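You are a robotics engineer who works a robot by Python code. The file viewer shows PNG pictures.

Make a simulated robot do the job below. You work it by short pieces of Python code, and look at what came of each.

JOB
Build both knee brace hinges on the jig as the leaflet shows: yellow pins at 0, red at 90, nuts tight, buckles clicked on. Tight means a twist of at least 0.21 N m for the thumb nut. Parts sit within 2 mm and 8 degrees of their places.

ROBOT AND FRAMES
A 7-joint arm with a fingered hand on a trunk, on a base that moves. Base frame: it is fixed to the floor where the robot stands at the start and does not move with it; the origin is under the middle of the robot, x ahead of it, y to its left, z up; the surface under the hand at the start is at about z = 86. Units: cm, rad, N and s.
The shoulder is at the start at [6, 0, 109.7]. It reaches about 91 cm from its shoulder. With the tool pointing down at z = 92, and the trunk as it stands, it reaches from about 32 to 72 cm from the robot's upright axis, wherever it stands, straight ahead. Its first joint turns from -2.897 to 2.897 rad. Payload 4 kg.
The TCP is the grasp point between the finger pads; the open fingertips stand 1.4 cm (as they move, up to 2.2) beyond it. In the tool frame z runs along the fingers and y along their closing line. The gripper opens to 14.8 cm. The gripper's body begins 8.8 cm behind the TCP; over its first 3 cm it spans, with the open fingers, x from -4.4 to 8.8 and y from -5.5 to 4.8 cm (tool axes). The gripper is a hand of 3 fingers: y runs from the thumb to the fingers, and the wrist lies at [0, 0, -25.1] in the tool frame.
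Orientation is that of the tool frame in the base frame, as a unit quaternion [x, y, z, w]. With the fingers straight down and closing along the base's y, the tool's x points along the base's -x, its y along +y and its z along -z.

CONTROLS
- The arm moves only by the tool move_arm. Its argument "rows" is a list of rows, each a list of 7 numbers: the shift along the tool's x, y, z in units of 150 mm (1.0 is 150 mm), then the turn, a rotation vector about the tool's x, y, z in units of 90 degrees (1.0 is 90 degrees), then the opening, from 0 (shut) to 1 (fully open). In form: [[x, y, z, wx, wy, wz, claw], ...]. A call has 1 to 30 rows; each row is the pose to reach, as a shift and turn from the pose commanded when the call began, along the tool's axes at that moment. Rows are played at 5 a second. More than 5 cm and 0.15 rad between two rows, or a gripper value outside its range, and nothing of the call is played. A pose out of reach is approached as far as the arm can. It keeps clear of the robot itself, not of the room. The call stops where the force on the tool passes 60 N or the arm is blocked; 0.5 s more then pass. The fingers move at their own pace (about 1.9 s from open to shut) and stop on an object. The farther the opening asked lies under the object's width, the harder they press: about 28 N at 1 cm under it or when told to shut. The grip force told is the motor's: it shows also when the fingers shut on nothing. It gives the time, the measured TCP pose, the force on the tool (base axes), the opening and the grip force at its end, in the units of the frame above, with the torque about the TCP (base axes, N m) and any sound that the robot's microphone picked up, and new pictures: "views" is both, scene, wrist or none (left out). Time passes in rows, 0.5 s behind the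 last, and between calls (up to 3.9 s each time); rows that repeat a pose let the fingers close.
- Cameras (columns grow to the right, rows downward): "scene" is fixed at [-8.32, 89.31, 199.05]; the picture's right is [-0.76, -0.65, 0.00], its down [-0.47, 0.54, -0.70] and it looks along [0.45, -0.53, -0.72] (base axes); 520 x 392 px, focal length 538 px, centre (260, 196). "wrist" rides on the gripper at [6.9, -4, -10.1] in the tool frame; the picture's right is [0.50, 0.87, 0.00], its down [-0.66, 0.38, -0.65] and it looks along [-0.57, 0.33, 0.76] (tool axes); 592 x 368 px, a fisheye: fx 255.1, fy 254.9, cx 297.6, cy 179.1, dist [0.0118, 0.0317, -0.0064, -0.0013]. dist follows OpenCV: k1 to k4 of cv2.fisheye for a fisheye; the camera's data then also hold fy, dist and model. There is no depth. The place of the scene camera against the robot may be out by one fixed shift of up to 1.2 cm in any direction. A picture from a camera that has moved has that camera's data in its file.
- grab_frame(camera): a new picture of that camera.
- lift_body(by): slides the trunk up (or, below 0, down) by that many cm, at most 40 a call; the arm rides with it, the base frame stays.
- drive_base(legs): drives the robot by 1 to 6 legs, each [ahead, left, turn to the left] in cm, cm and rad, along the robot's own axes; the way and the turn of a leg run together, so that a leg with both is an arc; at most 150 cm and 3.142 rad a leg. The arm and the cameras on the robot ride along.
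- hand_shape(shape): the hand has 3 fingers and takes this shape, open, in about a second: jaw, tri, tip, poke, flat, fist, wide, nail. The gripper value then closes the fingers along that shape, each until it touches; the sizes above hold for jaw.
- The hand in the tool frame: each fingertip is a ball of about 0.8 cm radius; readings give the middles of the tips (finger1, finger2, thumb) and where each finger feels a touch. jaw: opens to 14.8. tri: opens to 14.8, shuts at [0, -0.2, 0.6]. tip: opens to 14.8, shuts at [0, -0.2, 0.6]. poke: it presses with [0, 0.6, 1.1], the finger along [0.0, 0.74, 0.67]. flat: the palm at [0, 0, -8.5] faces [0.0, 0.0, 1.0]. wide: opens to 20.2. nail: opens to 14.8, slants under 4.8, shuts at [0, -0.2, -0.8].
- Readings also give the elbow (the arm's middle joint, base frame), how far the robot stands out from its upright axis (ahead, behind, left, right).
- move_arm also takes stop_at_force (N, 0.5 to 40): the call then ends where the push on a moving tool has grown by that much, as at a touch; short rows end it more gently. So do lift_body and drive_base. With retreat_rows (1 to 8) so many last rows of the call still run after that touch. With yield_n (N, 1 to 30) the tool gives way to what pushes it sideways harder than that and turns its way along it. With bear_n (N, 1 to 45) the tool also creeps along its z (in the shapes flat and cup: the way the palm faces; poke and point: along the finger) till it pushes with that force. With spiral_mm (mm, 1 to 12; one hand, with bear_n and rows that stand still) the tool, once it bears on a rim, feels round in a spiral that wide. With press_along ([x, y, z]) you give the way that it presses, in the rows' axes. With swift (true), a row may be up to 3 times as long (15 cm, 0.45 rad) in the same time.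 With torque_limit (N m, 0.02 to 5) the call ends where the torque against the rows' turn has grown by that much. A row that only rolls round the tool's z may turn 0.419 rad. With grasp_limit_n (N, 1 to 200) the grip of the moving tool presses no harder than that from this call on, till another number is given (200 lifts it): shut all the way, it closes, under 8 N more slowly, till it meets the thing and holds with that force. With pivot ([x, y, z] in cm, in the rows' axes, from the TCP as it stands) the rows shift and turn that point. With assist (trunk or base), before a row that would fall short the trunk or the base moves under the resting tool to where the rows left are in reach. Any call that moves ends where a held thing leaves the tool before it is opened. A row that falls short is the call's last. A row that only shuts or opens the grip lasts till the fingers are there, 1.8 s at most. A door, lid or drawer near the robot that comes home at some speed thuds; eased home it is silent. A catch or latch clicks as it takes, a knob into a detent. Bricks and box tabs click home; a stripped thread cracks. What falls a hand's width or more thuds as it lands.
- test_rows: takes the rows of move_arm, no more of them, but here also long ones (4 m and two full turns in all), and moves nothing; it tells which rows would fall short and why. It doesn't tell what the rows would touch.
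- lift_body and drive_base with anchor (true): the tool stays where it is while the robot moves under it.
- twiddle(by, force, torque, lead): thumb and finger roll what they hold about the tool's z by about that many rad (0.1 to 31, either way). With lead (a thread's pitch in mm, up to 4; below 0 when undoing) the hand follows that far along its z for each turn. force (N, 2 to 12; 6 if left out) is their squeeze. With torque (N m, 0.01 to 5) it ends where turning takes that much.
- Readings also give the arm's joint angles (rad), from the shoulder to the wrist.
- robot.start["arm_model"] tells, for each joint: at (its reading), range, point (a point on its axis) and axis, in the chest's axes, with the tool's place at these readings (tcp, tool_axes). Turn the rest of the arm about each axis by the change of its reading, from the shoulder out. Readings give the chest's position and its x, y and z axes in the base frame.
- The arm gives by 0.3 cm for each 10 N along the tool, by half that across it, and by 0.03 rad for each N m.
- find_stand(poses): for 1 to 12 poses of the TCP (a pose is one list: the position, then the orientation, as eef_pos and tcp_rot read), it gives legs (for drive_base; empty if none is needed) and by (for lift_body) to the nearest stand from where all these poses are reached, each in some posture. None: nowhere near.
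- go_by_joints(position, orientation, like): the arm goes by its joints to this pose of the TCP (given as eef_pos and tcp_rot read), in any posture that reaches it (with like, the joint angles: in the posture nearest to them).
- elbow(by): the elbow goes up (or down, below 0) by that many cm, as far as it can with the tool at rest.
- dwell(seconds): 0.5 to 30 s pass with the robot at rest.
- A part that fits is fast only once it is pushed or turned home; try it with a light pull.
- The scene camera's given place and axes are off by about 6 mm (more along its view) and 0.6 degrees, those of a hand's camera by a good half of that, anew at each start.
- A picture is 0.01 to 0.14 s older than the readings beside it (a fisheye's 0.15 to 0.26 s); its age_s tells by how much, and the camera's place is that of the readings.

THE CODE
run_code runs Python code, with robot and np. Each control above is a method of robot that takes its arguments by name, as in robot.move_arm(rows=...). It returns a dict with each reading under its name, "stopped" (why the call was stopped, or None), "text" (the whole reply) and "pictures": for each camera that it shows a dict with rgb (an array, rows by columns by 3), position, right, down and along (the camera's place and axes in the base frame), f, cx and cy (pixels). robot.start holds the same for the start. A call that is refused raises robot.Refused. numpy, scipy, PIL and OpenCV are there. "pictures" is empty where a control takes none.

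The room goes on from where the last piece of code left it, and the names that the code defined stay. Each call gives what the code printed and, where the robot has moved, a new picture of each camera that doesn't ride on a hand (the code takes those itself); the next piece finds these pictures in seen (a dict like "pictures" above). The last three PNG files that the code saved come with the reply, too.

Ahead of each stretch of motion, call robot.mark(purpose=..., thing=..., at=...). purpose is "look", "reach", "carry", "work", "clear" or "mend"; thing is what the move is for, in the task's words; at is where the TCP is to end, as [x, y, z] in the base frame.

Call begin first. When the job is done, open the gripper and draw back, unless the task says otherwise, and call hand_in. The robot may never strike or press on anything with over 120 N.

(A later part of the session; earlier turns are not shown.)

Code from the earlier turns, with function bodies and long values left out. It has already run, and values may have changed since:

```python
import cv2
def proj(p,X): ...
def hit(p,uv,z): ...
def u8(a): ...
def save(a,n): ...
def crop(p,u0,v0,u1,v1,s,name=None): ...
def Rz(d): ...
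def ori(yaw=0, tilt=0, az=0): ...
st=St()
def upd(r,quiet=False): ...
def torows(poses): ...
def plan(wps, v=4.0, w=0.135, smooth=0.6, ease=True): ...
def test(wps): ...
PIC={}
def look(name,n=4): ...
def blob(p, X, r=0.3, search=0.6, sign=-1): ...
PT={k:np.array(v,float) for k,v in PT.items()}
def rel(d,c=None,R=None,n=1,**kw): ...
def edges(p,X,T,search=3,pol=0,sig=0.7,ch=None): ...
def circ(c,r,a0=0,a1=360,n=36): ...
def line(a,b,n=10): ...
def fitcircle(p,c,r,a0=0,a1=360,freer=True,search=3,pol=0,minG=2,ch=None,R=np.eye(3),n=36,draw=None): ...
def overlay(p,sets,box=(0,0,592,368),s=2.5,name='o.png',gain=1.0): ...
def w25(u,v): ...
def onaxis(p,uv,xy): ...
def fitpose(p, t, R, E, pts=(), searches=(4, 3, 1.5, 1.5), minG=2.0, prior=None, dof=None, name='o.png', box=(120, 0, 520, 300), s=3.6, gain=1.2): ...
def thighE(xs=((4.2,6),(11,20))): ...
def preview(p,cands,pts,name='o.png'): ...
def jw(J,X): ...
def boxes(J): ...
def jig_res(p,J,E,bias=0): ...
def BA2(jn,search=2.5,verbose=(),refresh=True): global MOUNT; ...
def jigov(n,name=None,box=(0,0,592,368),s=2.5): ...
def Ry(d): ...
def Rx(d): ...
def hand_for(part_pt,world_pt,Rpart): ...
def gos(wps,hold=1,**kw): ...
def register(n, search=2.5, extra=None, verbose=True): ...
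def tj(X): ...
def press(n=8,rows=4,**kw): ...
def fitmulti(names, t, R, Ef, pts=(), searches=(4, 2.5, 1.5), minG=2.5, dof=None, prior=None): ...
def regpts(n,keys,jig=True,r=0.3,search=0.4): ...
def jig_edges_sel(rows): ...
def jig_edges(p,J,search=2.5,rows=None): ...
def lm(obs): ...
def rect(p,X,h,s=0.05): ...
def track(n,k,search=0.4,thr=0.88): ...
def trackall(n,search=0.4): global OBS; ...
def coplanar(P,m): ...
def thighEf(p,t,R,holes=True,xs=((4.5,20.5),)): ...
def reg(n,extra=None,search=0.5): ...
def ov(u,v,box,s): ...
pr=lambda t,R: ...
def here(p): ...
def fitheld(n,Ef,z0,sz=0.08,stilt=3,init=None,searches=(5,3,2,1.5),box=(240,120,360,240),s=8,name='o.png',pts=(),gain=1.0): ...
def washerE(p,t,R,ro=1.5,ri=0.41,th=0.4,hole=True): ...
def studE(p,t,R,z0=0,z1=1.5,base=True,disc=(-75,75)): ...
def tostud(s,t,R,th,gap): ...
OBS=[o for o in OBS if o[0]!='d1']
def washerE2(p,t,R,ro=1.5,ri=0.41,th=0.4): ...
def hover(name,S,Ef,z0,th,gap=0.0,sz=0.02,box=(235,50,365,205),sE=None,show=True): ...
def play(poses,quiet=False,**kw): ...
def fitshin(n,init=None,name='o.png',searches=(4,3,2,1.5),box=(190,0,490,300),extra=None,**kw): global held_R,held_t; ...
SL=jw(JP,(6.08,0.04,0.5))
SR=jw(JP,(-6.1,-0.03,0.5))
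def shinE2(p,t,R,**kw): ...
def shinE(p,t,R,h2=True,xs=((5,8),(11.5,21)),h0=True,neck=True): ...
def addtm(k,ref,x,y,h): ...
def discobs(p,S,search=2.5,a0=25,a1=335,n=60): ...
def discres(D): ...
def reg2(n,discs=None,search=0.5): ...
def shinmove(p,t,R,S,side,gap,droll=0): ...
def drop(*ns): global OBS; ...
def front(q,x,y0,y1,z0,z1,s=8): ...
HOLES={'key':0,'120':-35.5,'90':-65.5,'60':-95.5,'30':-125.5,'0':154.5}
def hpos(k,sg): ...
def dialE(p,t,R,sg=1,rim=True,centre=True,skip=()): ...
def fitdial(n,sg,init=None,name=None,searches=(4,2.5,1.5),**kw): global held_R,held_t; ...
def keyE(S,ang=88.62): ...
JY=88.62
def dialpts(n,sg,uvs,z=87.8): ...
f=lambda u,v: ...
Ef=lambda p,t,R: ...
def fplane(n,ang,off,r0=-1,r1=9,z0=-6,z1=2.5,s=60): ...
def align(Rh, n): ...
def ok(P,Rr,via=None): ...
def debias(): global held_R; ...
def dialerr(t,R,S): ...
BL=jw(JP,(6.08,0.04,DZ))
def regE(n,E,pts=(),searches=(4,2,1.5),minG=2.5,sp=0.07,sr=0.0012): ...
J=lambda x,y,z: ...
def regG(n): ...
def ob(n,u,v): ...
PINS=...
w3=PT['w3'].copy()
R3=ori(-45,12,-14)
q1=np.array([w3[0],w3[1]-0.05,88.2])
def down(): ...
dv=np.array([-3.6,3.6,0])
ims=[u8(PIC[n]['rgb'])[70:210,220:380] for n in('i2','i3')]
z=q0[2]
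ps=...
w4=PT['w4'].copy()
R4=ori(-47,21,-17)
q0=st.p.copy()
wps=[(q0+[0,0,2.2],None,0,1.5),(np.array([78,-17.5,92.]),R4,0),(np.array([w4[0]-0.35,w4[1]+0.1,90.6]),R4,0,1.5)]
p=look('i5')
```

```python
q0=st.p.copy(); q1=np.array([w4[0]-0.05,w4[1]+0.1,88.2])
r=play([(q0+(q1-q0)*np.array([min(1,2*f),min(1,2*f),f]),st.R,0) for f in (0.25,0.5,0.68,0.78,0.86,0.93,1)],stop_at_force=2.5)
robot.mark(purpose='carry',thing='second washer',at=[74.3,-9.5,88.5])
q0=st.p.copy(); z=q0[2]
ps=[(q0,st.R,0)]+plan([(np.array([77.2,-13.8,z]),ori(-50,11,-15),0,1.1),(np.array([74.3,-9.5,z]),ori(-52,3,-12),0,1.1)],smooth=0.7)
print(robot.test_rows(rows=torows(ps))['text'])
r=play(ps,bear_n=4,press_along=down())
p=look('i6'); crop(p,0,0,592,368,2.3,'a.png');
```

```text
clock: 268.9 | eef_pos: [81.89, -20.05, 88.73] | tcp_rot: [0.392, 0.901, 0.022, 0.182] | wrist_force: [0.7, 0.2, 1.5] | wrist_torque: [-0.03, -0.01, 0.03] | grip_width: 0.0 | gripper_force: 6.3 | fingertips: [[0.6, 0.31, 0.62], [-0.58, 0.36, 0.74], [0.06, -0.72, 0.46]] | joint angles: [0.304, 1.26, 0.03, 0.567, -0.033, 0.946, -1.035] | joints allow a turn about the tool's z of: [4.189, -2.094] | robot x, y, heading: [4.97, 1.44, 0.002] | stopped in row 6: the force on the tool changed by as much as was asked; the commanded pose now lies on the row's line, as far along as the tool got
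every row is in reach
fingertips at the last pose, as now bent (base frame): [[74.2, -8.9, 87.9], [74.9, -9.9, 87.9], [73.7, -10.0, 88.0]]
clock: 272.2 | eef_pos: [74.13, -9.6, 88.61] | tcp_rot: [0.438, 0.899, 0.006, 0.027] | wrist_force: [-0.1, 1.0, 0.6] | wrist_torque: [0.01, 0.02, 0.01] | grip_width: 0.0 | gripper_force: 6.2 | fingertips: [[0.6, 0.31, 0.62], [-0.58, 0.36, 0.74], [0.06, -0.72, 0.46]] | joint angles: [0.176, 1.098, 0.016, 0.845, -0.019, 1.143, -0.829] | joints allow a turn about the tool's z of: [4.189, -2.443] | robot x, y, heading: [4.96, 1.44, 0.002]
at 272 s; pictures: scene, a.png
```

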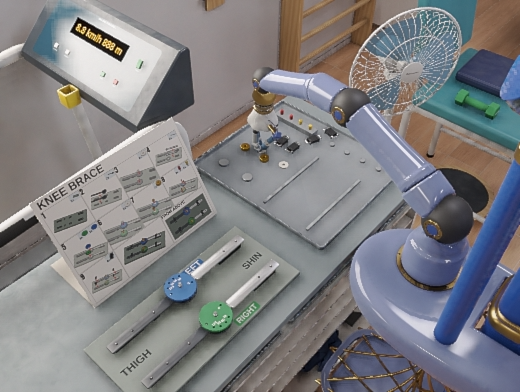

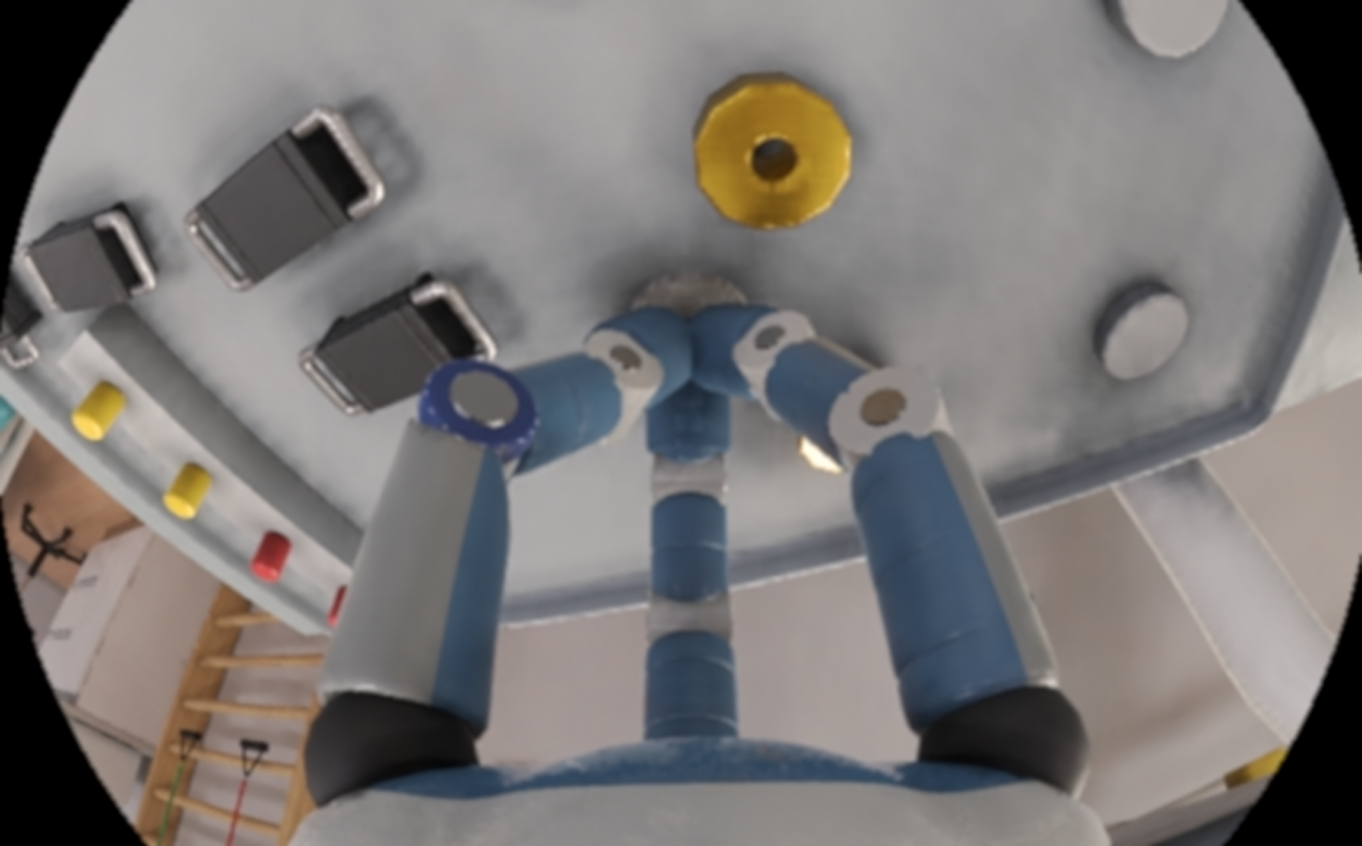

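```python
robot.mark(purpose='reach',thing='second washer',at=[74.3,-9.5,86.5])
r=gos([(np.array([74.2,-9.5,92.2]),ori(-67),0,2)],hold=0)
r=upd(robot.hand_shape(shape='nail')); st.c=1.0
r=gos([(np.array([74.25,-9.5,91.6]),None,0.27),(np.array([74.3,-9.5,89.6]),None,0.27,1.2)],hold=2)
p=look('i7'); regpts('i7','n1 n2',r=0.3)
uv,w=blob(p,(74.3,-9.5,86.93),0.35,0.9); W=hit(p,uv,86.93); print(W,w)
t,R=fitmulti(['i7'],W,np.eye(3),washerE2,dof=(1,1,0,0,0,0))
print(t-p['P'])
overlay(p,[np.vstack([e[0]@R.T+t for e in washerE2(p,t,R)])],(100,0,500,300),3,'a.png')
```

```text
clock: 273.5 | eef_pos: [74.27, -9.41, 92.24] | tcp_rot: [0.551, 0.834, 0.001, 0.001] | wrist_force: [-1.6, -0.1, 1.5] | wrist_torque: [0.03, -0.02, -0.01] | grip_width: 0.0 | gripper_force: 6.0 | fingertips: [[0.6, 0.31, 0.62], [-0.58, 0.36, 0.74], [0.06, -0.72, 0.46]] | joint angles: [0.162, 1.138, -0.024, 0.651, 0.024, 1.351, -0.581] | joints allow a turn about the tool's z of: [3.665, -2.618] | robot x, y, heading: [4.96, 1.43, 0.002]
clock: 274.4 | eef_pos: [74.28, -9.4, 92.25] | tcp_rot: [0.551, 0.834, 0.001, 0.001] | wrist_force: [-0.3, 0.0, 0.9] | wrist_torque: [0.0, -0.01, 0.02] | grip_width: 13.88 | gripper_force: 0.1 | fingertips: [[6.67, 3.9, 0.81], [-6.63, 3.83, 0.81], [-0.01, -8.09, 0.7]] | joint angles: [0.162, 1.136, -0.024, 0.651, 0.024, 1.351, -0.581] | robot x, y, heading: [4.97, 1.44, 0.002]
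clock: 280.6 | eef_pos: [74.39, -9.51, 89.57] | tcp_rot: [0.551, 0.834, 0.001, 0.001] | wrist_force: [0.6, 0.5, -0.5] | mean force: [0.21, -0.07, 0.5] | wrist_torque: [-0.02, -0.02, 0.02] | grip_width: 4.04 | gripper_force: 0.1 | fingertips: [[2.42, 1.37, -0.86], [-2.43, 1.3, -0.94], [0.06, -2.7, -0.86]] | joint angles: [0.164, 1.169, -0.024, 0.667, 0.024, 1.302, -0.583] | joints allow a turn about the tool's z of: [3.84, -2.618] | robot x, y, heading: [4.96, 1.44, 0.002]
reg i7 0 [ 0.136 -0.064 -0.263] [-0.035  0.063 -0.019] sd [0.026 0.014 0.089] med 0.31 cmd-act [-0.254  0.111  0.263]
{'n1': 0.12, 'n2': 2.07}
[74.056 -9.421 86.93 ] 52.12648303460426
fit t [74.048 -9.415 86.93 ] ypr [0. 0. 0.] med 0.28
[-0.506  0.196 -2.407]
at 281 s; pictures: scene, a.png
```

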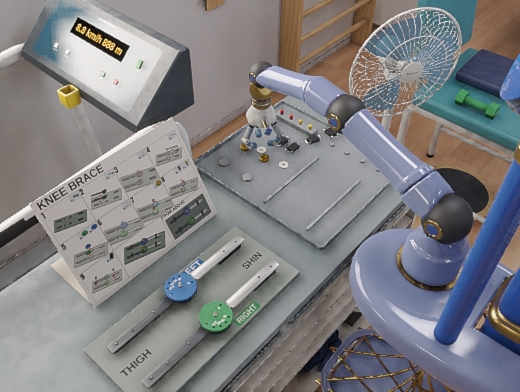

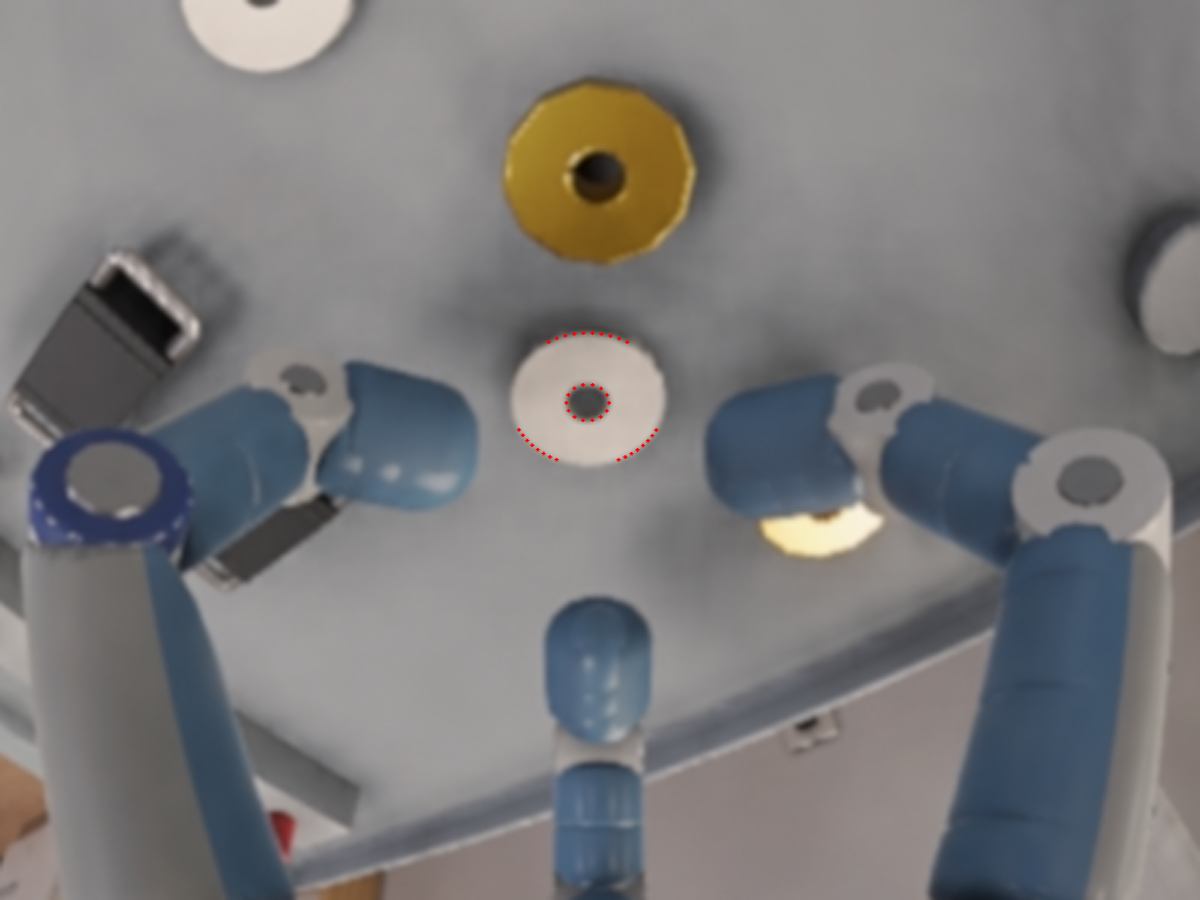

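```python
OBS[:]=[o for o in OBS if not(o[0]=='i7')]
regpts('i7','n1',r=0.3)
W=hit(p,uv,86.93)
Ew=lambda p,t,R:[circ((0,0,0),1.5,0,360,36)+(0,0.3),circ((0,0,0),0.41,0,360,14)+(0,0.3)]
t,R=fitmulti(['i7'],W,np.eye(3),Ew,dof=(1,1,0,0,0,0)); d=t-p['P']; print(d)
fitmulti(['i7'],W,np.eye(3),Ew,dof=(1,1,1,0,0,0))
cur=0.5*(st.p+p['P']); tg=np.array([cur[0]+d[0],cur[1]+d[1],86.25]); print(tg)
q0=st.p.copy()
r=play([(q0+(tg-q0)*np.array([min(1,2.5*f),min(1,2.5*f),f]),st.R,0.27) for f in (0.15,0.38,0.58,0.72,0.82,0.89,0.95,1)],stop_at_force=2.5)
p=look('i8'); crop(p,150,50,450,280,4,'a.png');
```

```text
reg i7 0 [ 0.077 -0.025  0.014] [-0.    -0.006 -0.011] sd [0.021 0.018 0.071] med 0.1 cmd-act [-0.195  0.073 -0.014]
{'n1': 0.05}
fit t [74.123 -9.478 86.93 ] ypr [0. 0. 0.] med 0.68
[-0.372  0.094 -2.684]
fit t [74.058 -9.423 87.073] ypr [0. 0. 0.] med 0.27
[74.026 -9.442 86.25 ]
clock: 282.9 | eef_pos: [74.16, -9.38, 86.43] | tcp_rot: [0.551, 0.834, 0.002, 0.001] | wrist_force: [-0.6, -0.2, 2.9] | wrist_torque: [0.06, -0.03, 0.02] | grip_width: 3.98 | gripper_force: 0.1 | fingertips: [[2.42, 1.37, -0.86], [-2.39, 1.4, -0.8], [0.06, -2.7, -0.86]] | touch: [[2.14, 1.09, -0.04], [-2.06, 0.91, -0.06], -] | joint angles: [0.164, 1.189, -0.023, 0.724, 0.024, 1.225, -0.583] | joints allow a turn about the tool's z of: [3.84, -2.618] | robot x, y, heading: [4.96, 1.43, 0.002] | stopped in row 8: the force on the tool changed by as much as was asked; the commanded pose now lies on the row's line, as far along as the tool got
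at 283 s; pictures: scene, a.png
```

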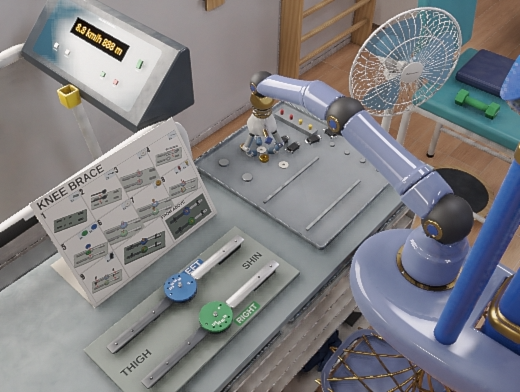

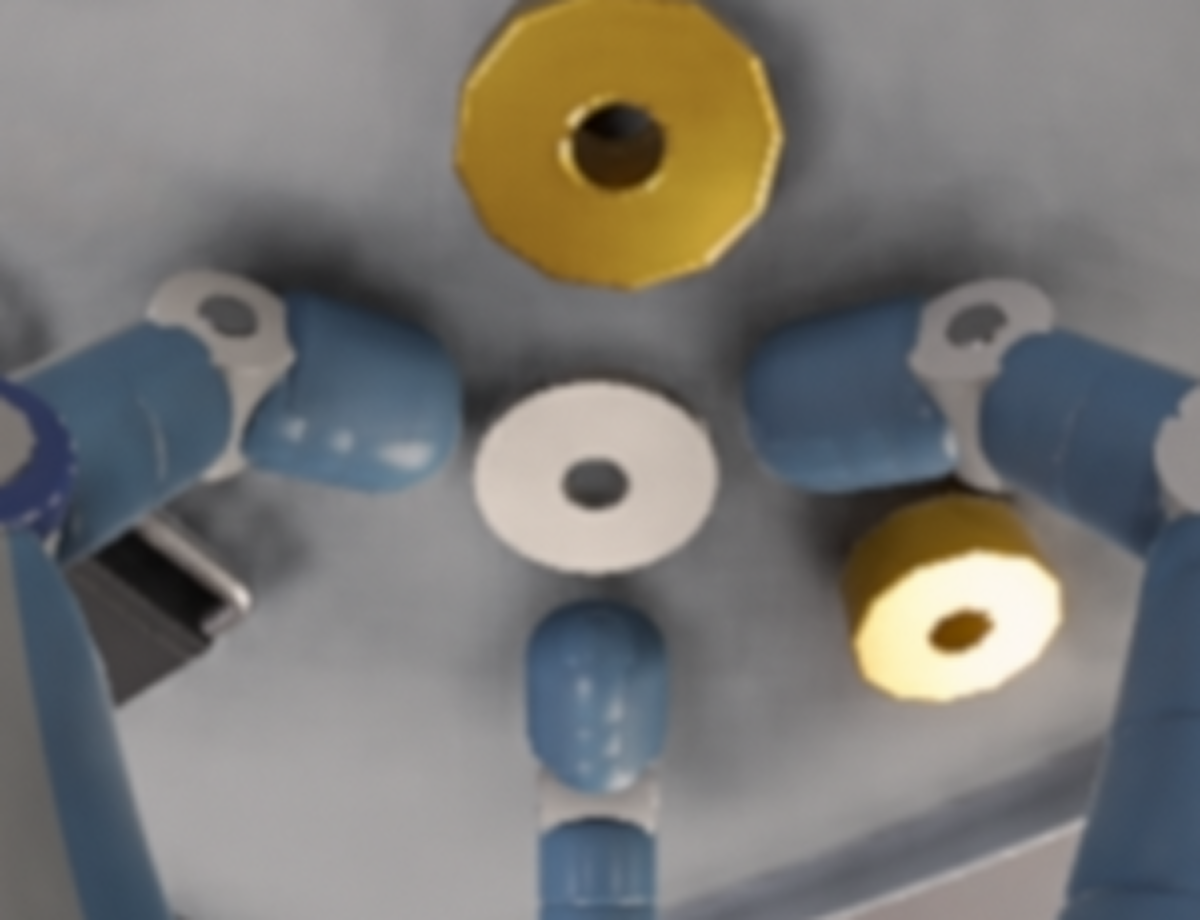

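```python
r=play([(st.p,st.R,0)]*8,grasp_limit_n=5,bear_n=3)
robot.mark(purpose='carry',thing='washer',at=list(SL+[0,0,3.2]))
q0=st.p.copy()
r=play([(q0+[0,0,z],st.R,0) for z in (0.3,0.7,1.3,1.9,2.3,2.3)])
p=look('i9'); t,R=fitheld('i9',washerE2,-0.4,0.08)
```

```text
clock: 285.5 | eef_pos: [74.17, -9.45, 86.44] | tcp_rot: [0.55, 0.835, 0.002, 0.002] | wrist_force: [-0.1, -0.8, 3.1] | mean force: [0.04, 0.21, 3.0] | wrist_torque: [-0.01, 0.04, 0.04] | grip_width: 2.53 | gripper_force: 4.8 | fingertips: [[1.66, 0.99, -0.93], [-1.74, 0.97, -0.94], [0.0, -2.11, -0.9]] | touch: [[1.27, 0.61, -0.43], [-1.45, 0.48, -0.34], [-0.22, -1.52, -0.39]] | joint angles: [0.162, 1.192, -0.023, 0.721, 0.024, 1.225, -0.583] | joints allow a turn about the tool's z of: [3.84, -2.618] | robot x, y, heading: [4.96, 1.43, 0.002]
clock: 286.8 | eef_pos: [74.19, -9.29, 88.68] | tcp_rot: [0.551, 0.834, 0.002, 0.001] | wrist_force: [0.3, -0.7, 0.0] | wrist_torque: [0.02, -0.02, -0.01] | grip_width: 2.4 | gripper_force: 5.1 | fingertips: [[1.75, 0.83, -0.91], [-1.69, 0.97, -0.96], [0.02, -2.1, -0.82]] | touch: [[1.3, 0.5, -0.14], [-1.47, 0.23, -0.24], [-0.33, -1.62, -0.19]] | joint angles: [0.162, 1.162, -0.023, 0.709, 0.023, 1.267, -0.581] | joints allow a turn about the tool's z of: [3.84, -2.618] | robot x, y, heading: [4.96, 1.44, 0.002]
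fit t [73.907 -9.305 89.225] ypr [-66.897  -1.714   2.633] med 0.23
in tool [ 0.15  -0.207 -0.547] axis [ 0.03  -0.042 -0.999]
at 287 s; pictures: scene, o.png
```

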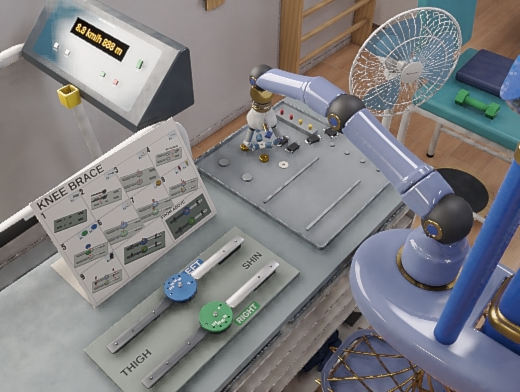

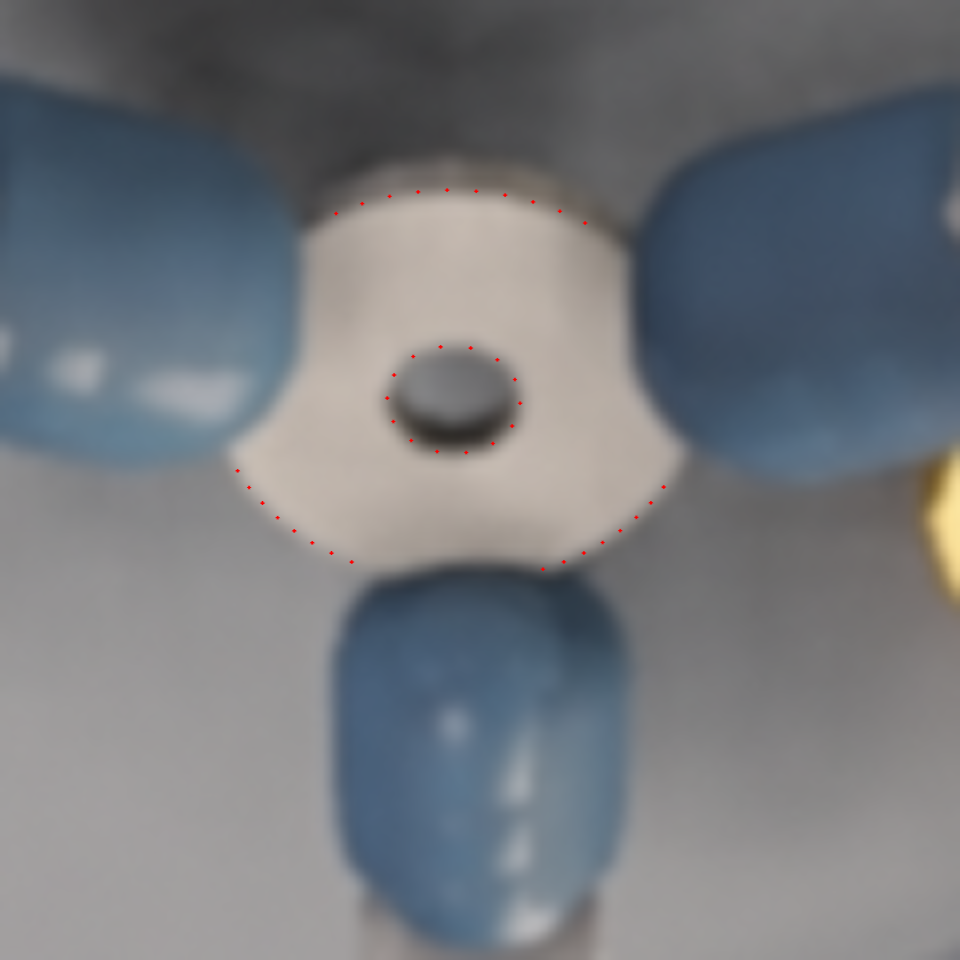

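```python
ht=np.array([0.03,-0.15,-0.45]); Rn=ori(-67)
Pn=SL+[0,0,2.8+0.55+0.4]-Rn@ht
wps=[(np.array([60,12,94.]),Rn,0,3),(Pn+[0.5,-3,1.2],Rn,0,3.5),(Pn,Rn,0,1.0)]
r=gos(wps,hold=2,smooth=0.8)
if not r['stopped']:
    p=look('i10'); reg('i10'); t,R=fitheld('i10',washerE2,-0.45,0.04,name=None)
    overlay(p,[np.vstack([circ(BL,3.875,n=48)[0]]+[circ(BL+Rz(JY)@hpos(k,1),0.27,n=6)[0] for k in HOLES]+[circ(SL+[0,0,2.8],0.33,n=10)[0],circ(BL,0.41,n=10)[0]]),np.vstack([e[0]@R.T+t for e in washerE2(p,t,R)])],(200,40,400,220),6,'a.png')
    print(tj(t))
```

```text
clock: 291.9 | eef_pos: [53.63, 45.34, 92.59] | tcp_rot: [0.551, 0.834, 0.001, 0.002] | wrist_force: [0.3, 0.4, 0.3] | mean force: [-0.02, -0.07, -0.37] | wrist_torque: [0.01, -0.03, 0.0] | grip_width: 2.32 | gripper_force: 4.4 | fingertips: [[1.58, 0.84, -0.88], [-1.75, 0.92, -0.76], [0.02, -2.1, -0.82]] | touch: [[1.34, 0.49, -0.16], [-1.44, 0.36, -0.08], [-0.34, -1.65, -0.11]] | joint angles: [-0.778, 0.97, 0.037, 0.965, -0.035, 1.203, 0.408] | joints allow a turn about the tool's z of: [2.967, -3.665] | robot x, y, heading: [4.96, 1.44, 0.002]
reg i10 0 [-0.041 -0.094 -0.099] [-0.247  0.173  0.161] sd [0.018 0.02  0.022] med 0.19 cmd-act [0.054 0.004 0.18 ]
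{'jS': 0.07, 'jN': 0.06, 'jHI': 0.09, 'jl2': 0.15, 'jl3': 0.13, 'jl4': 0.08, 'jr3': 0.09, 'jr4': 0.07, 'js0': 0.02, 'js1': 0.04, 'js2': 0.11, 'js3': 0.07}
fit t [53.477 45.269 92.99 ] ypr [-66.872  -3.467   0.788] med 0.34
in tool [ 0.086 -0.168 -0.45 ] axis [ 0.059 -0.01  -0.998]
[5.985 0.077 4.069]
at 292 s; pictures: scene, a.png
```

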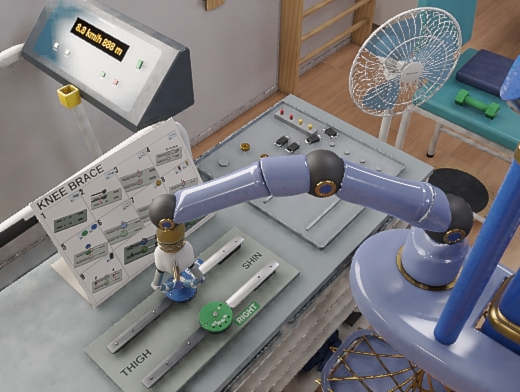

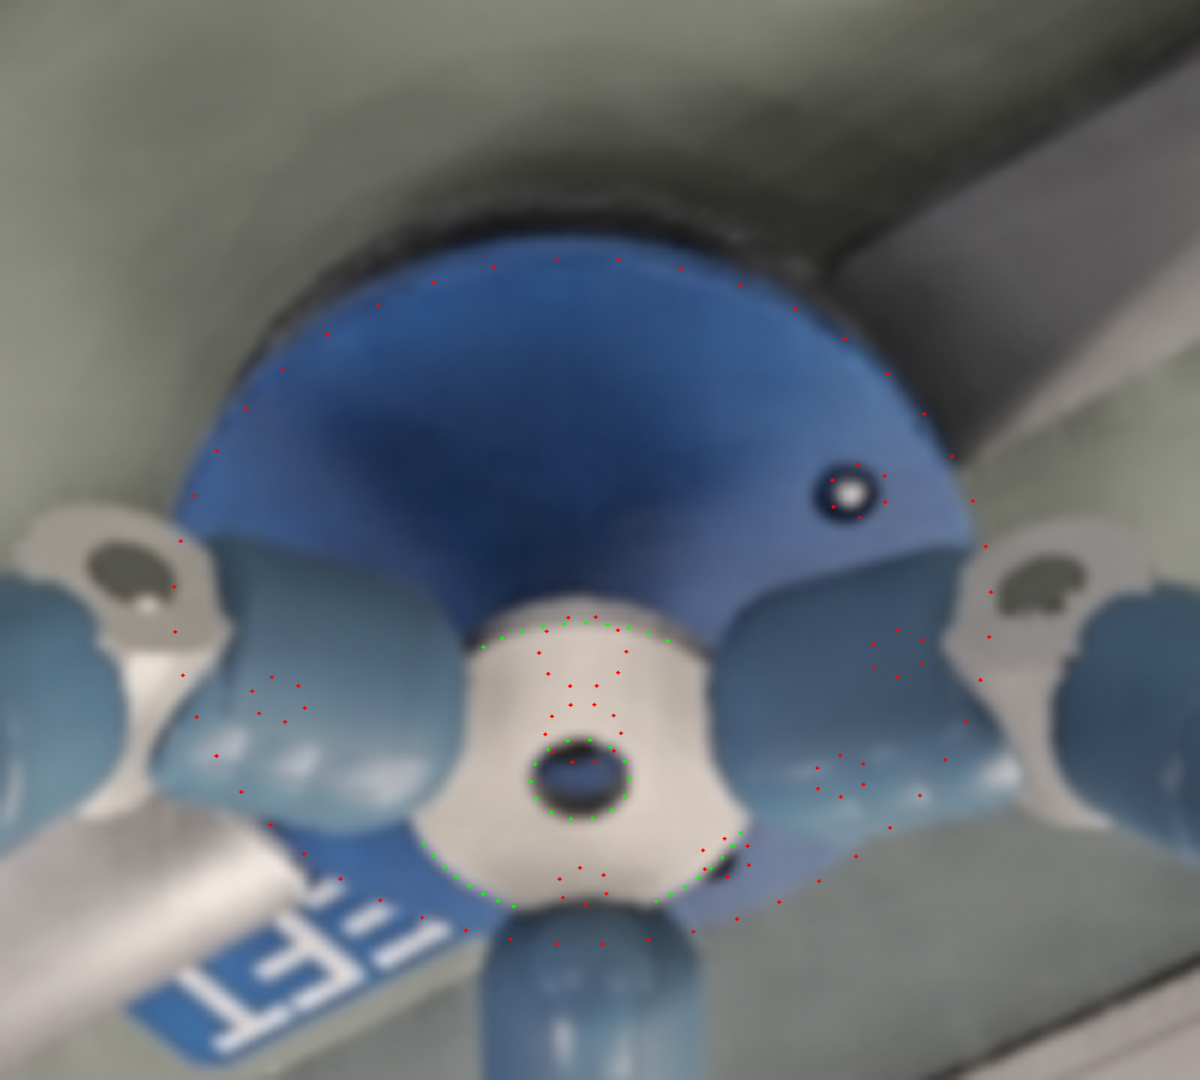

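```python
def dialpartE(p,t,R):
    c=R.T@(p['position']-t); a=np.degrees(np.arctan2(c[1],c[0]))
    return [circ((0,0,-0.6),3.875,a-45,a+45,16)+(0,0.5,(-1,0,1)),circ((0,0,-0.05),3.875,a+68,a+85,5)+(0,0.4),circ((0,0,-0.05),3.875,a-85,a-68,5)+(0,0.4),circ((0,0,0),3.875,a+135,a+158,7)+(0,0.4),circ((0,0,0),3.875,a-168,a-140,7)+(0,0.4),circ(hpos('key',1),0.3,0,360,10)+(0,0.3)]
s,_=fitmulti(['i10'],BL,Rz(JY),dialpartE,searches=(3,2,1.5),dof=(1,1,0,0,0,0)); print(tj(s))
s2,R2=fitmulti(['i10'],BL,Rz(JY),dialpartE,searches=(3,2,1.5),dof=(1,1,1,1,1,0)); print(tj(s2))
S=np.array([s[0],s[1],SL[2]])
print(tostud(S,t,R,0.4,0))
overlay(p,[np.vstack([e[0]@Rz(JY).T+s for e in dialpartE(p,s,Rz(JY))]+[circ(S+[0,0,2.8],0.33,n=16)[0]]),np.vstack([e[0]@R.T+t for e in washerE2(p,t,R)])],(200,40,400,220),6,'a.png')
save(cv2.resize(u8(p['rgb'])[152:186,280:314],(680,680),interpolation=cv2.INTER_CUBIC),'b.png'); print(proj(p,S+[0,0,2.8]),proj(p,t),proj(p,t-0.4*R[:,2]))
```

```text
fit t [53.525 45.133 90.951] ypr [88.62  0.    0.  ] med 0.48
[ 6.036 -0.057  2.03 ]
fit t [53.54  45.129 90.901] ypr [88.62  -0.593 -0.377] med 0.39
[ 6.052 -0.062  1.981]
[ 0.033 -0.116 -0.37 ]
[294.696 162.117] [296.245 169.546] [296.088 164.999]
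at 292 s; pictures: a.png, b.png
```

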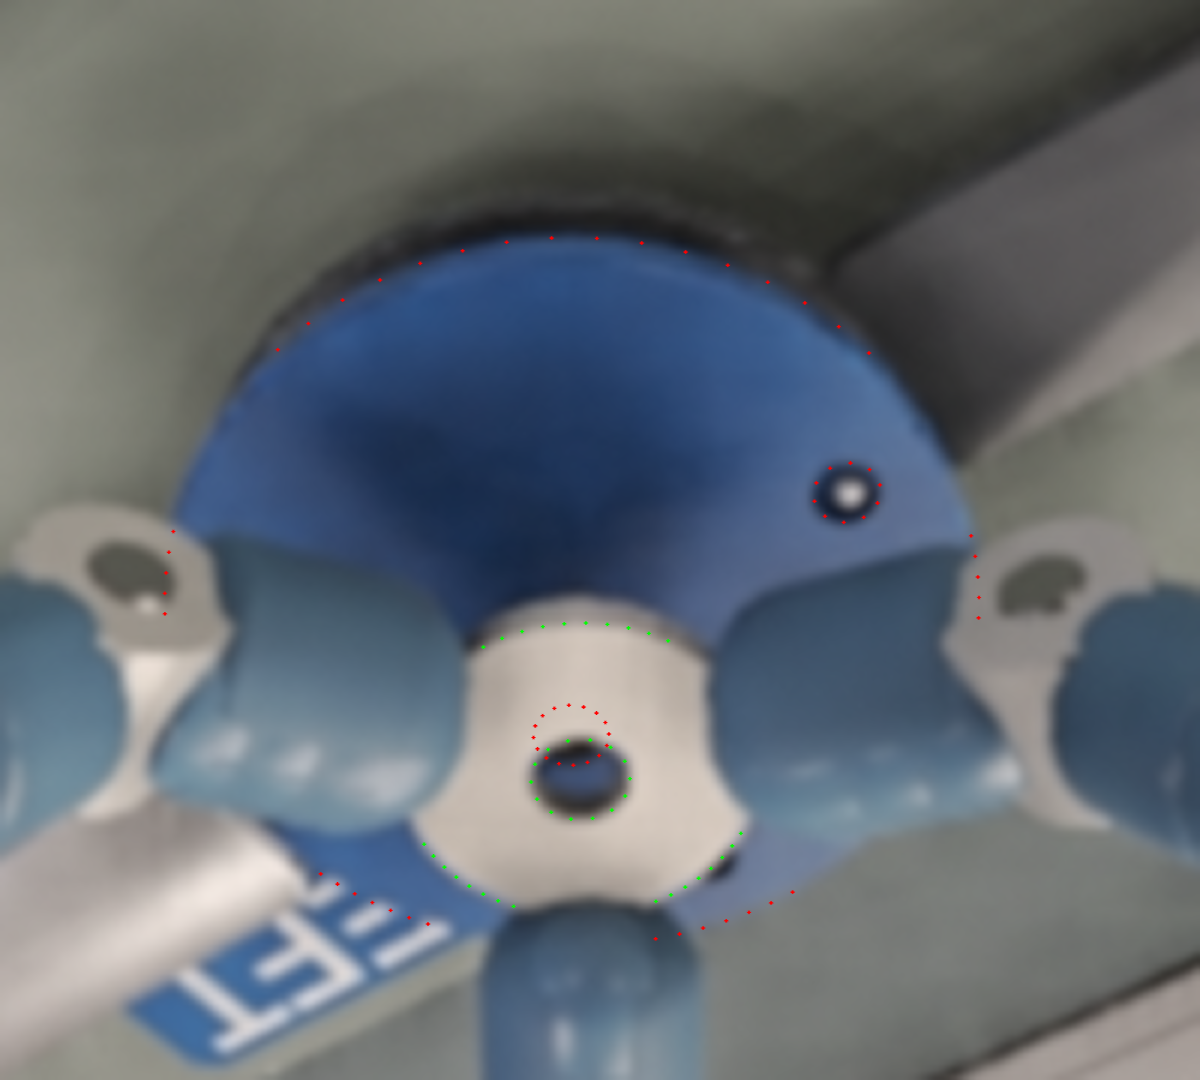

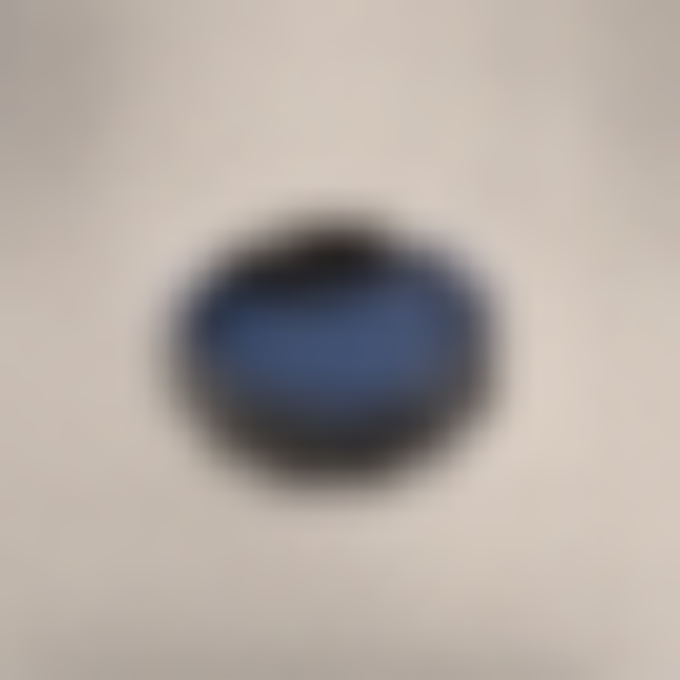

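```python
q0=st.p+[0.01,-0.1,0]
r=play([(q0+[0,0,-z],st.R,0) for z in (0.05,0.15,0.3,0.45,0.6,0.8,1.05,1.3,1.55,1.7,1.7)],stop_at_force=2)
p=look('i11'); reg('i11'); t,R=fitheld('i11',lambda p,t,R:washerE2(p,t,R)[:-1],-0.45,0.04,name=None)
s,_=fitmulti(['i11'],s,Rz(JY),dialpartE,searches=(3,2,1.5),dof=(1,1,0,0,0,0)); S=np.array([s[0],s[1],SL[2]]); print(tostud(S,t,R,0.35,0),tj(t))
overlay(p,[circ(S+[0,0,2.8],0.33,n=16)[0],np.vstack([e[0]@R.T+t for e in washerE2(p,t,R)])],(230,80,370,210),7,'a.png')
```

```text
clock: 294.6 | eef_pos: [53.61, 45.22, 91.05] | tcp_rot: [0.551, 0.834, 0.002, 0.001] | wrist_force: [-0.5, 0.2, -0.2] | wrist_torque: [-0.02, 0.01, 0.01] | grip_width: 2.33 | gripper_force: 5.4 | fingertips: [[1.68, 0.82, -0.78], [-1.75, 0.92, -0.76], [0.02, -2.1, -0.82]] | touch: [[1.39, 0.52, -0.14], [-1.36, 0.4, -0.04], [-0.34, -1.62, -0.17]] | joint angles: [-0.778, 0.983, 0.037, 0.991, -0.035, 1.166, 0.408] | joints allow a turn about the tool's z of: [2.967, -3.665] | robot x, y, heading: [4.96, 1.43, 0.002] | stopped in row 11: the force on the tool changed by as much as was asked; the commanded pose now lies on the row's line, as far along as the tool got
reg i11 0 [ 0.038 -0.074 -0.036] [ 0.173 -0.144  0.144] sd [0.02  0.027 0.026] med 0.14 cmd-act [ 0.094  0.051 -0.006]
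{'jS': 0.08, 'jN': 0.08, 'jHI': 0.02, 'jl2': 0.04, 'jl3': 0.08, 'jl4': 0.07, 'js1': 0.07, 'js2': 0.1, 'js3': 0.08}
fit t [53.434 45.159 91.469] ypr [-66.899  -2.432  -0.131] med 0.1
in tool [ 0.124 -0.166 -0.443] axis [ 0.042  0.005 -0.999]
fit t [53.55  45.172 90.951] ypr [88.62  0.    0.  ] med 0.82
[0.111 0.027 1.101] [ 5.945 -0.034  2.549]
at 295 s; pictures: scene, a.png
```

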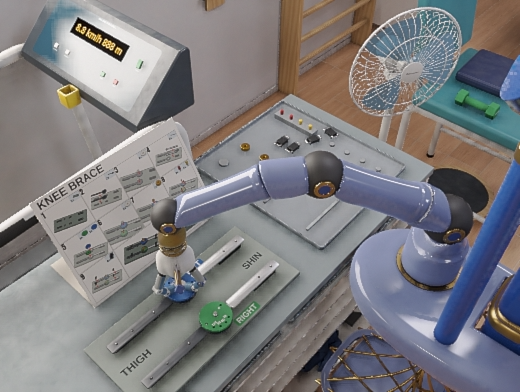

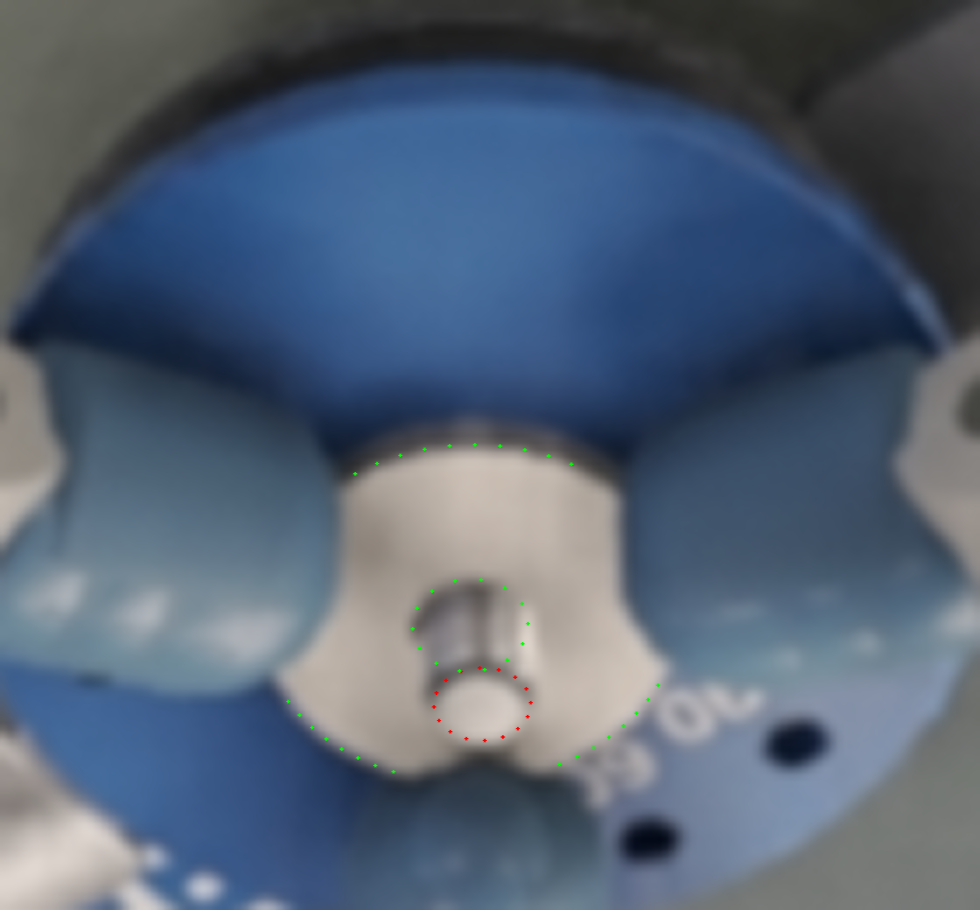

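```python
robot.mark(purpose='clear',thing='washer',at=list(st.p+[0,0,3]))
r=play([(st.p,st.R,0.27)]*3)
q0=st.p.copy()
r=gos([(q0+[0,0,2.6],None,0.27,1.3)],hold=0)
p=look('i12'); crop(p,200,20,400,200,5,'b.png')
W3=np.array([64.3,-8.7,86.93])
robot.mark(purpose='reach',thing='washer',at=[64.3,-8.7,86.5])
r=gos([(q0+[1,-5,4],None,0.27),(W3+[-1,3,6],ori(-60),0.27),(W3+[0,0,2.7],ori(-60),0.27,1.3)],hold=2)
p=look('i13')
uv,w=blob(p,W3,0.35,0.9); W=hit(p,uv,86.93); print(W,w)
t,R=fitmulti(['i13'],W,np.eye(3),Ew,dof=(1,1,0,0,0,0)); d=t-p['P']; print(d,st.p-p['P'])
overlay(p,[np.vstack([e[0]@R.T+t for e in Ew(p,t,R)])],(100,0,500,300),3,'a.png')
```

```text
clock: 296.1 | eef_pos: [53.61, 45.23, 91.07] | tcp_rot: [0.551, 0.834, 0.002, 0.001] | wrist_force: [0.8, 0.0, 0.0] | mean force: [0.04, 0.18, 0.12] | wrist_torque: [0.0, 0.0, -0.04] | grip_width: 3.83 | gripper_force: 0.0 | fingertips: [[2.41, 1.41, -0.78], [-2.46, 1.43, -0.84], [0.02, -2.88, -0.83]] | joint angles: [-0.778, 0.983, 0.037, 0.991, -0.035, 1.166, 0.408] | joints allow a turn about the tool's z of: [2.967, -3.665] | robot x, y, heading: [4.97, 1.44, 0.002]
clock: 297.4 | eef_pos: [53.56, 45.12, 93.75] | tcp_rot: [0.551, 0.834, 0.003, 0.002] | wrist_force: [-1.2, -0.6, 0.9] | wrist_torque: [-0.03, 0.0, 0.01] | grip_width: 3.83 | gripper_force: 0.1 | fingertips: [[2.41, 1.41, -0.78], [-2.46, 1.43, -0.84], [0.02, -2.88, -0.83]] | joint angles: [-0.777, 0.951, 0.037, 0.969, -0.035, 1.216, 0.407] | joints allow a turn about the tool's z of: [2.967, -3.665] | robot x, y, heading: [4.96, 1.44, 0.002]
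clock: 301.4 | eef_pos: [64.26, -8.71, 89.65] | tcp_rot: [0.498, 0.867, 0.004, 0.0] | wrist_force: [0.3, 0.3, 0.2] | mean force: [0.01, -0.27, -0.27] | wrist_torque: [-0.01, 0.01, -0.01] | grip_width: 3.83 | gripper_force: 0.0 | fingertips: [[2.41, 1.41, -0.78], [-2.46, 1.43, -0.84], [0.02, -2.88, -0.83]] | joint angles: [0.204, 0.784, 0.023, 1.424, -0.012, 0.93, -0.709] | joints allow a turn about the tool's z of: [4.363, -2.793] | robot x, y, heading: [4.96, 1.44, 0.002]
[64.366 -8.59  86.93 ] 62.27826186782421
fit t [64.357 -8.58  86.93 ] ypr [0. 0. 0.] med 0.77
[ 0.062  0.109 -2.747] [ 0.005 -0.01  -0.047]
at 301 s; pictures: scene, b.png, a.png
```

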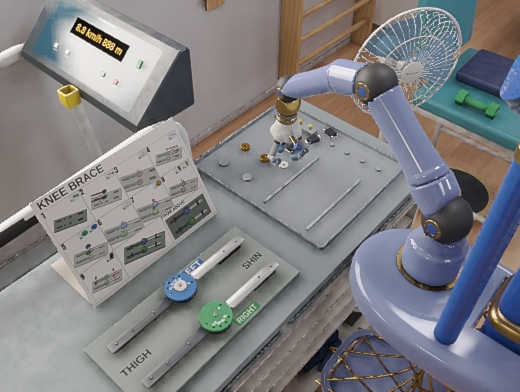

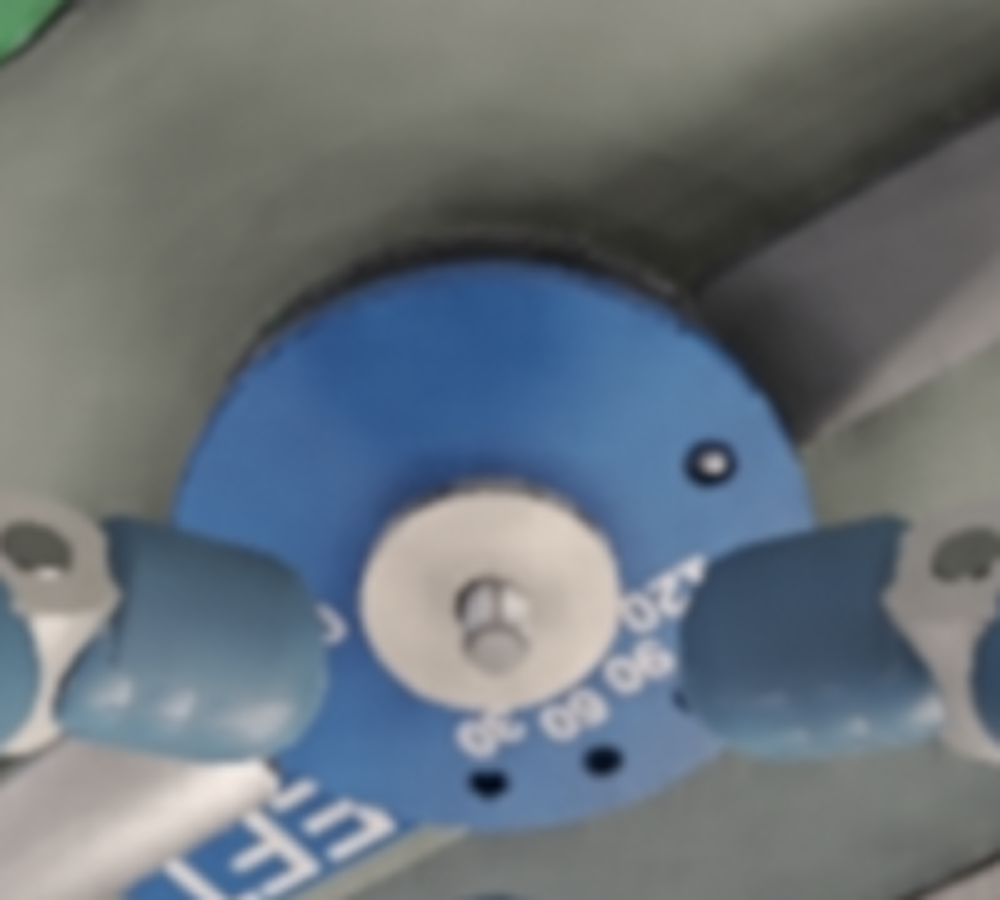

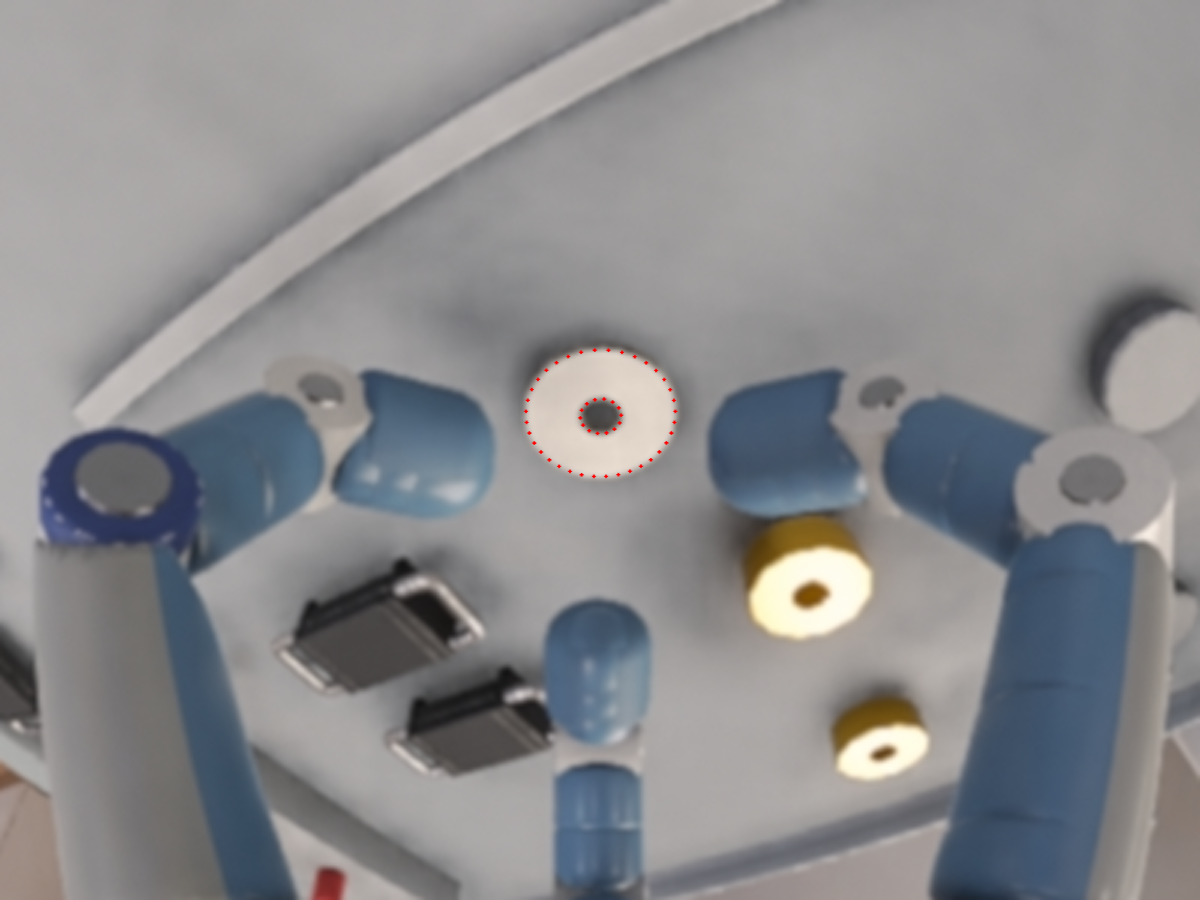

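```python
tg=np.array([W[0]-0.04,W[1]+0.03,86.25]); q0=st.p.copy()
r=play([(q0+(tg-q0)*np.array([min(1,2.5*f),min(1,2.5*f),f]),st.R,0.27) for f in (0.15,0.38,0.58,0.72,0.82,0.89,0.95,1,1)],stop_at_force=2.5)
print(r['stopped'])
r=play([(st.p,st.R,0)]*8,grasp_limit_n=5,bear_n=3)
robot.mark(purpose='carry',thing='washer',at=list(SR+[0,0,3.2]))
q0=st.p.copy()
r=play([(q0+[0,0,z],st.R,0) for z in (0.3,0.7,1.3,1.9,2.3,2.3)])
p=look('i14'); t,R=fitheld('i14',washerE2,-0.45,0.05)
```

```text
clock: 303.9 | eef_pos: [64.34, -8.47, 86.37] | tcp_rot: [0.499, 0.867, 0.004, 0.0] | wrist_force: [0.2, 0.0, 0.5] | wrist_torque: [-0.04, 0.03, 0.02] | grip_width: 4.03 | gripper_force: 0.2 | fingertips: [[2.41, 1.41, -0.78], [-2.46, 1.43, -0.84], [0.02, -2.88, -0.83]] | touch: [-, [-2.28, 0.76, -0.01], [0.0, -2.75, 0.02]] | joint angles: [0.201, 0.838, 0.023, 1.435, -0.014, 0.866, -0.703] | joints allow a turn about the tool's z of: [4.363, -2.793] | robot x, y, heading: [4.96, 1.43, 0.002] | stopped in row 9: the force on the tool changed by as much as was asked; the commanded pose now lies on the row's line, as far along as the tool got
stopped in row 9: the force on the tool changed by as much as was asked; the commanded pose now lies on the row's line, as far along as the tool got
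clock: 306.0 | eef_pos: [64.37, -8.46, 86.35] | tcp_rot: [0.499, 0.867, 0.003, 0.0] | wrist_force: [-0.1, 0.1, 3.3] | mean force: [0.16, 0.01, 3.3] | wrist_torque: [-0.02, -0.01, -0.02] | grip_width: 2.43 | gripper_force: 5.7 | fingertips: [[1.51, 0.91, -0.87], [-1.63, 0.89, -0.87], [-0.03, -2.1, -0.99]] | touch: [[1.2, 0.45, -0.38], [-1.39, 0.58, -0.29], [-0.18, -1.58, -0.41]] | joint angles: [0.201, 0.84, 0.023, 1.435, -0.014, 0.866, -0.703] | joints allow a turn about the tool's z of: [4.363, -2.793] | robot x, y, heading: [4.97, 1.44, 0.002]
clock: 307.6 | eef_pos: [64.38, -8.45, 88.61] | tcp_rot: [0.499, 0.867, 0.004, 0.0] | wrist_force: [0.1, -0.7, 0.0] | wrist_torque: [-0.01, 0.0, -0.05] | grip_width: 2.38 | gripper_force: 5.4 | fingertips: [[1.51, 0.91, -0.87], [-1.63, 0.89, -0.87], [0.0, -2.08, -0.8]] | touch: [[1.25, 0.4, -0.15], [-1.4, 0.4, -0.22], [-0.34, -1.66, -0.19]] | joint angles: [0.202, 0.799, 0.024, 1.428, -0.014, 0.911, -0.703] | joints allow a turn about the tool's z of: [4.363, -2.793] | robot x, y, heading: [4.97, 1.44, 0.002]
fit t [64.197 -8.559 89.201] ypr [-59.793  -1.598   2.066] med 0.18
in tool [ 0.063 -0.209 -0.509] axis [ 0.031 -0.029 -0.999]
at 308 s; pictures: scene, o.png
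```

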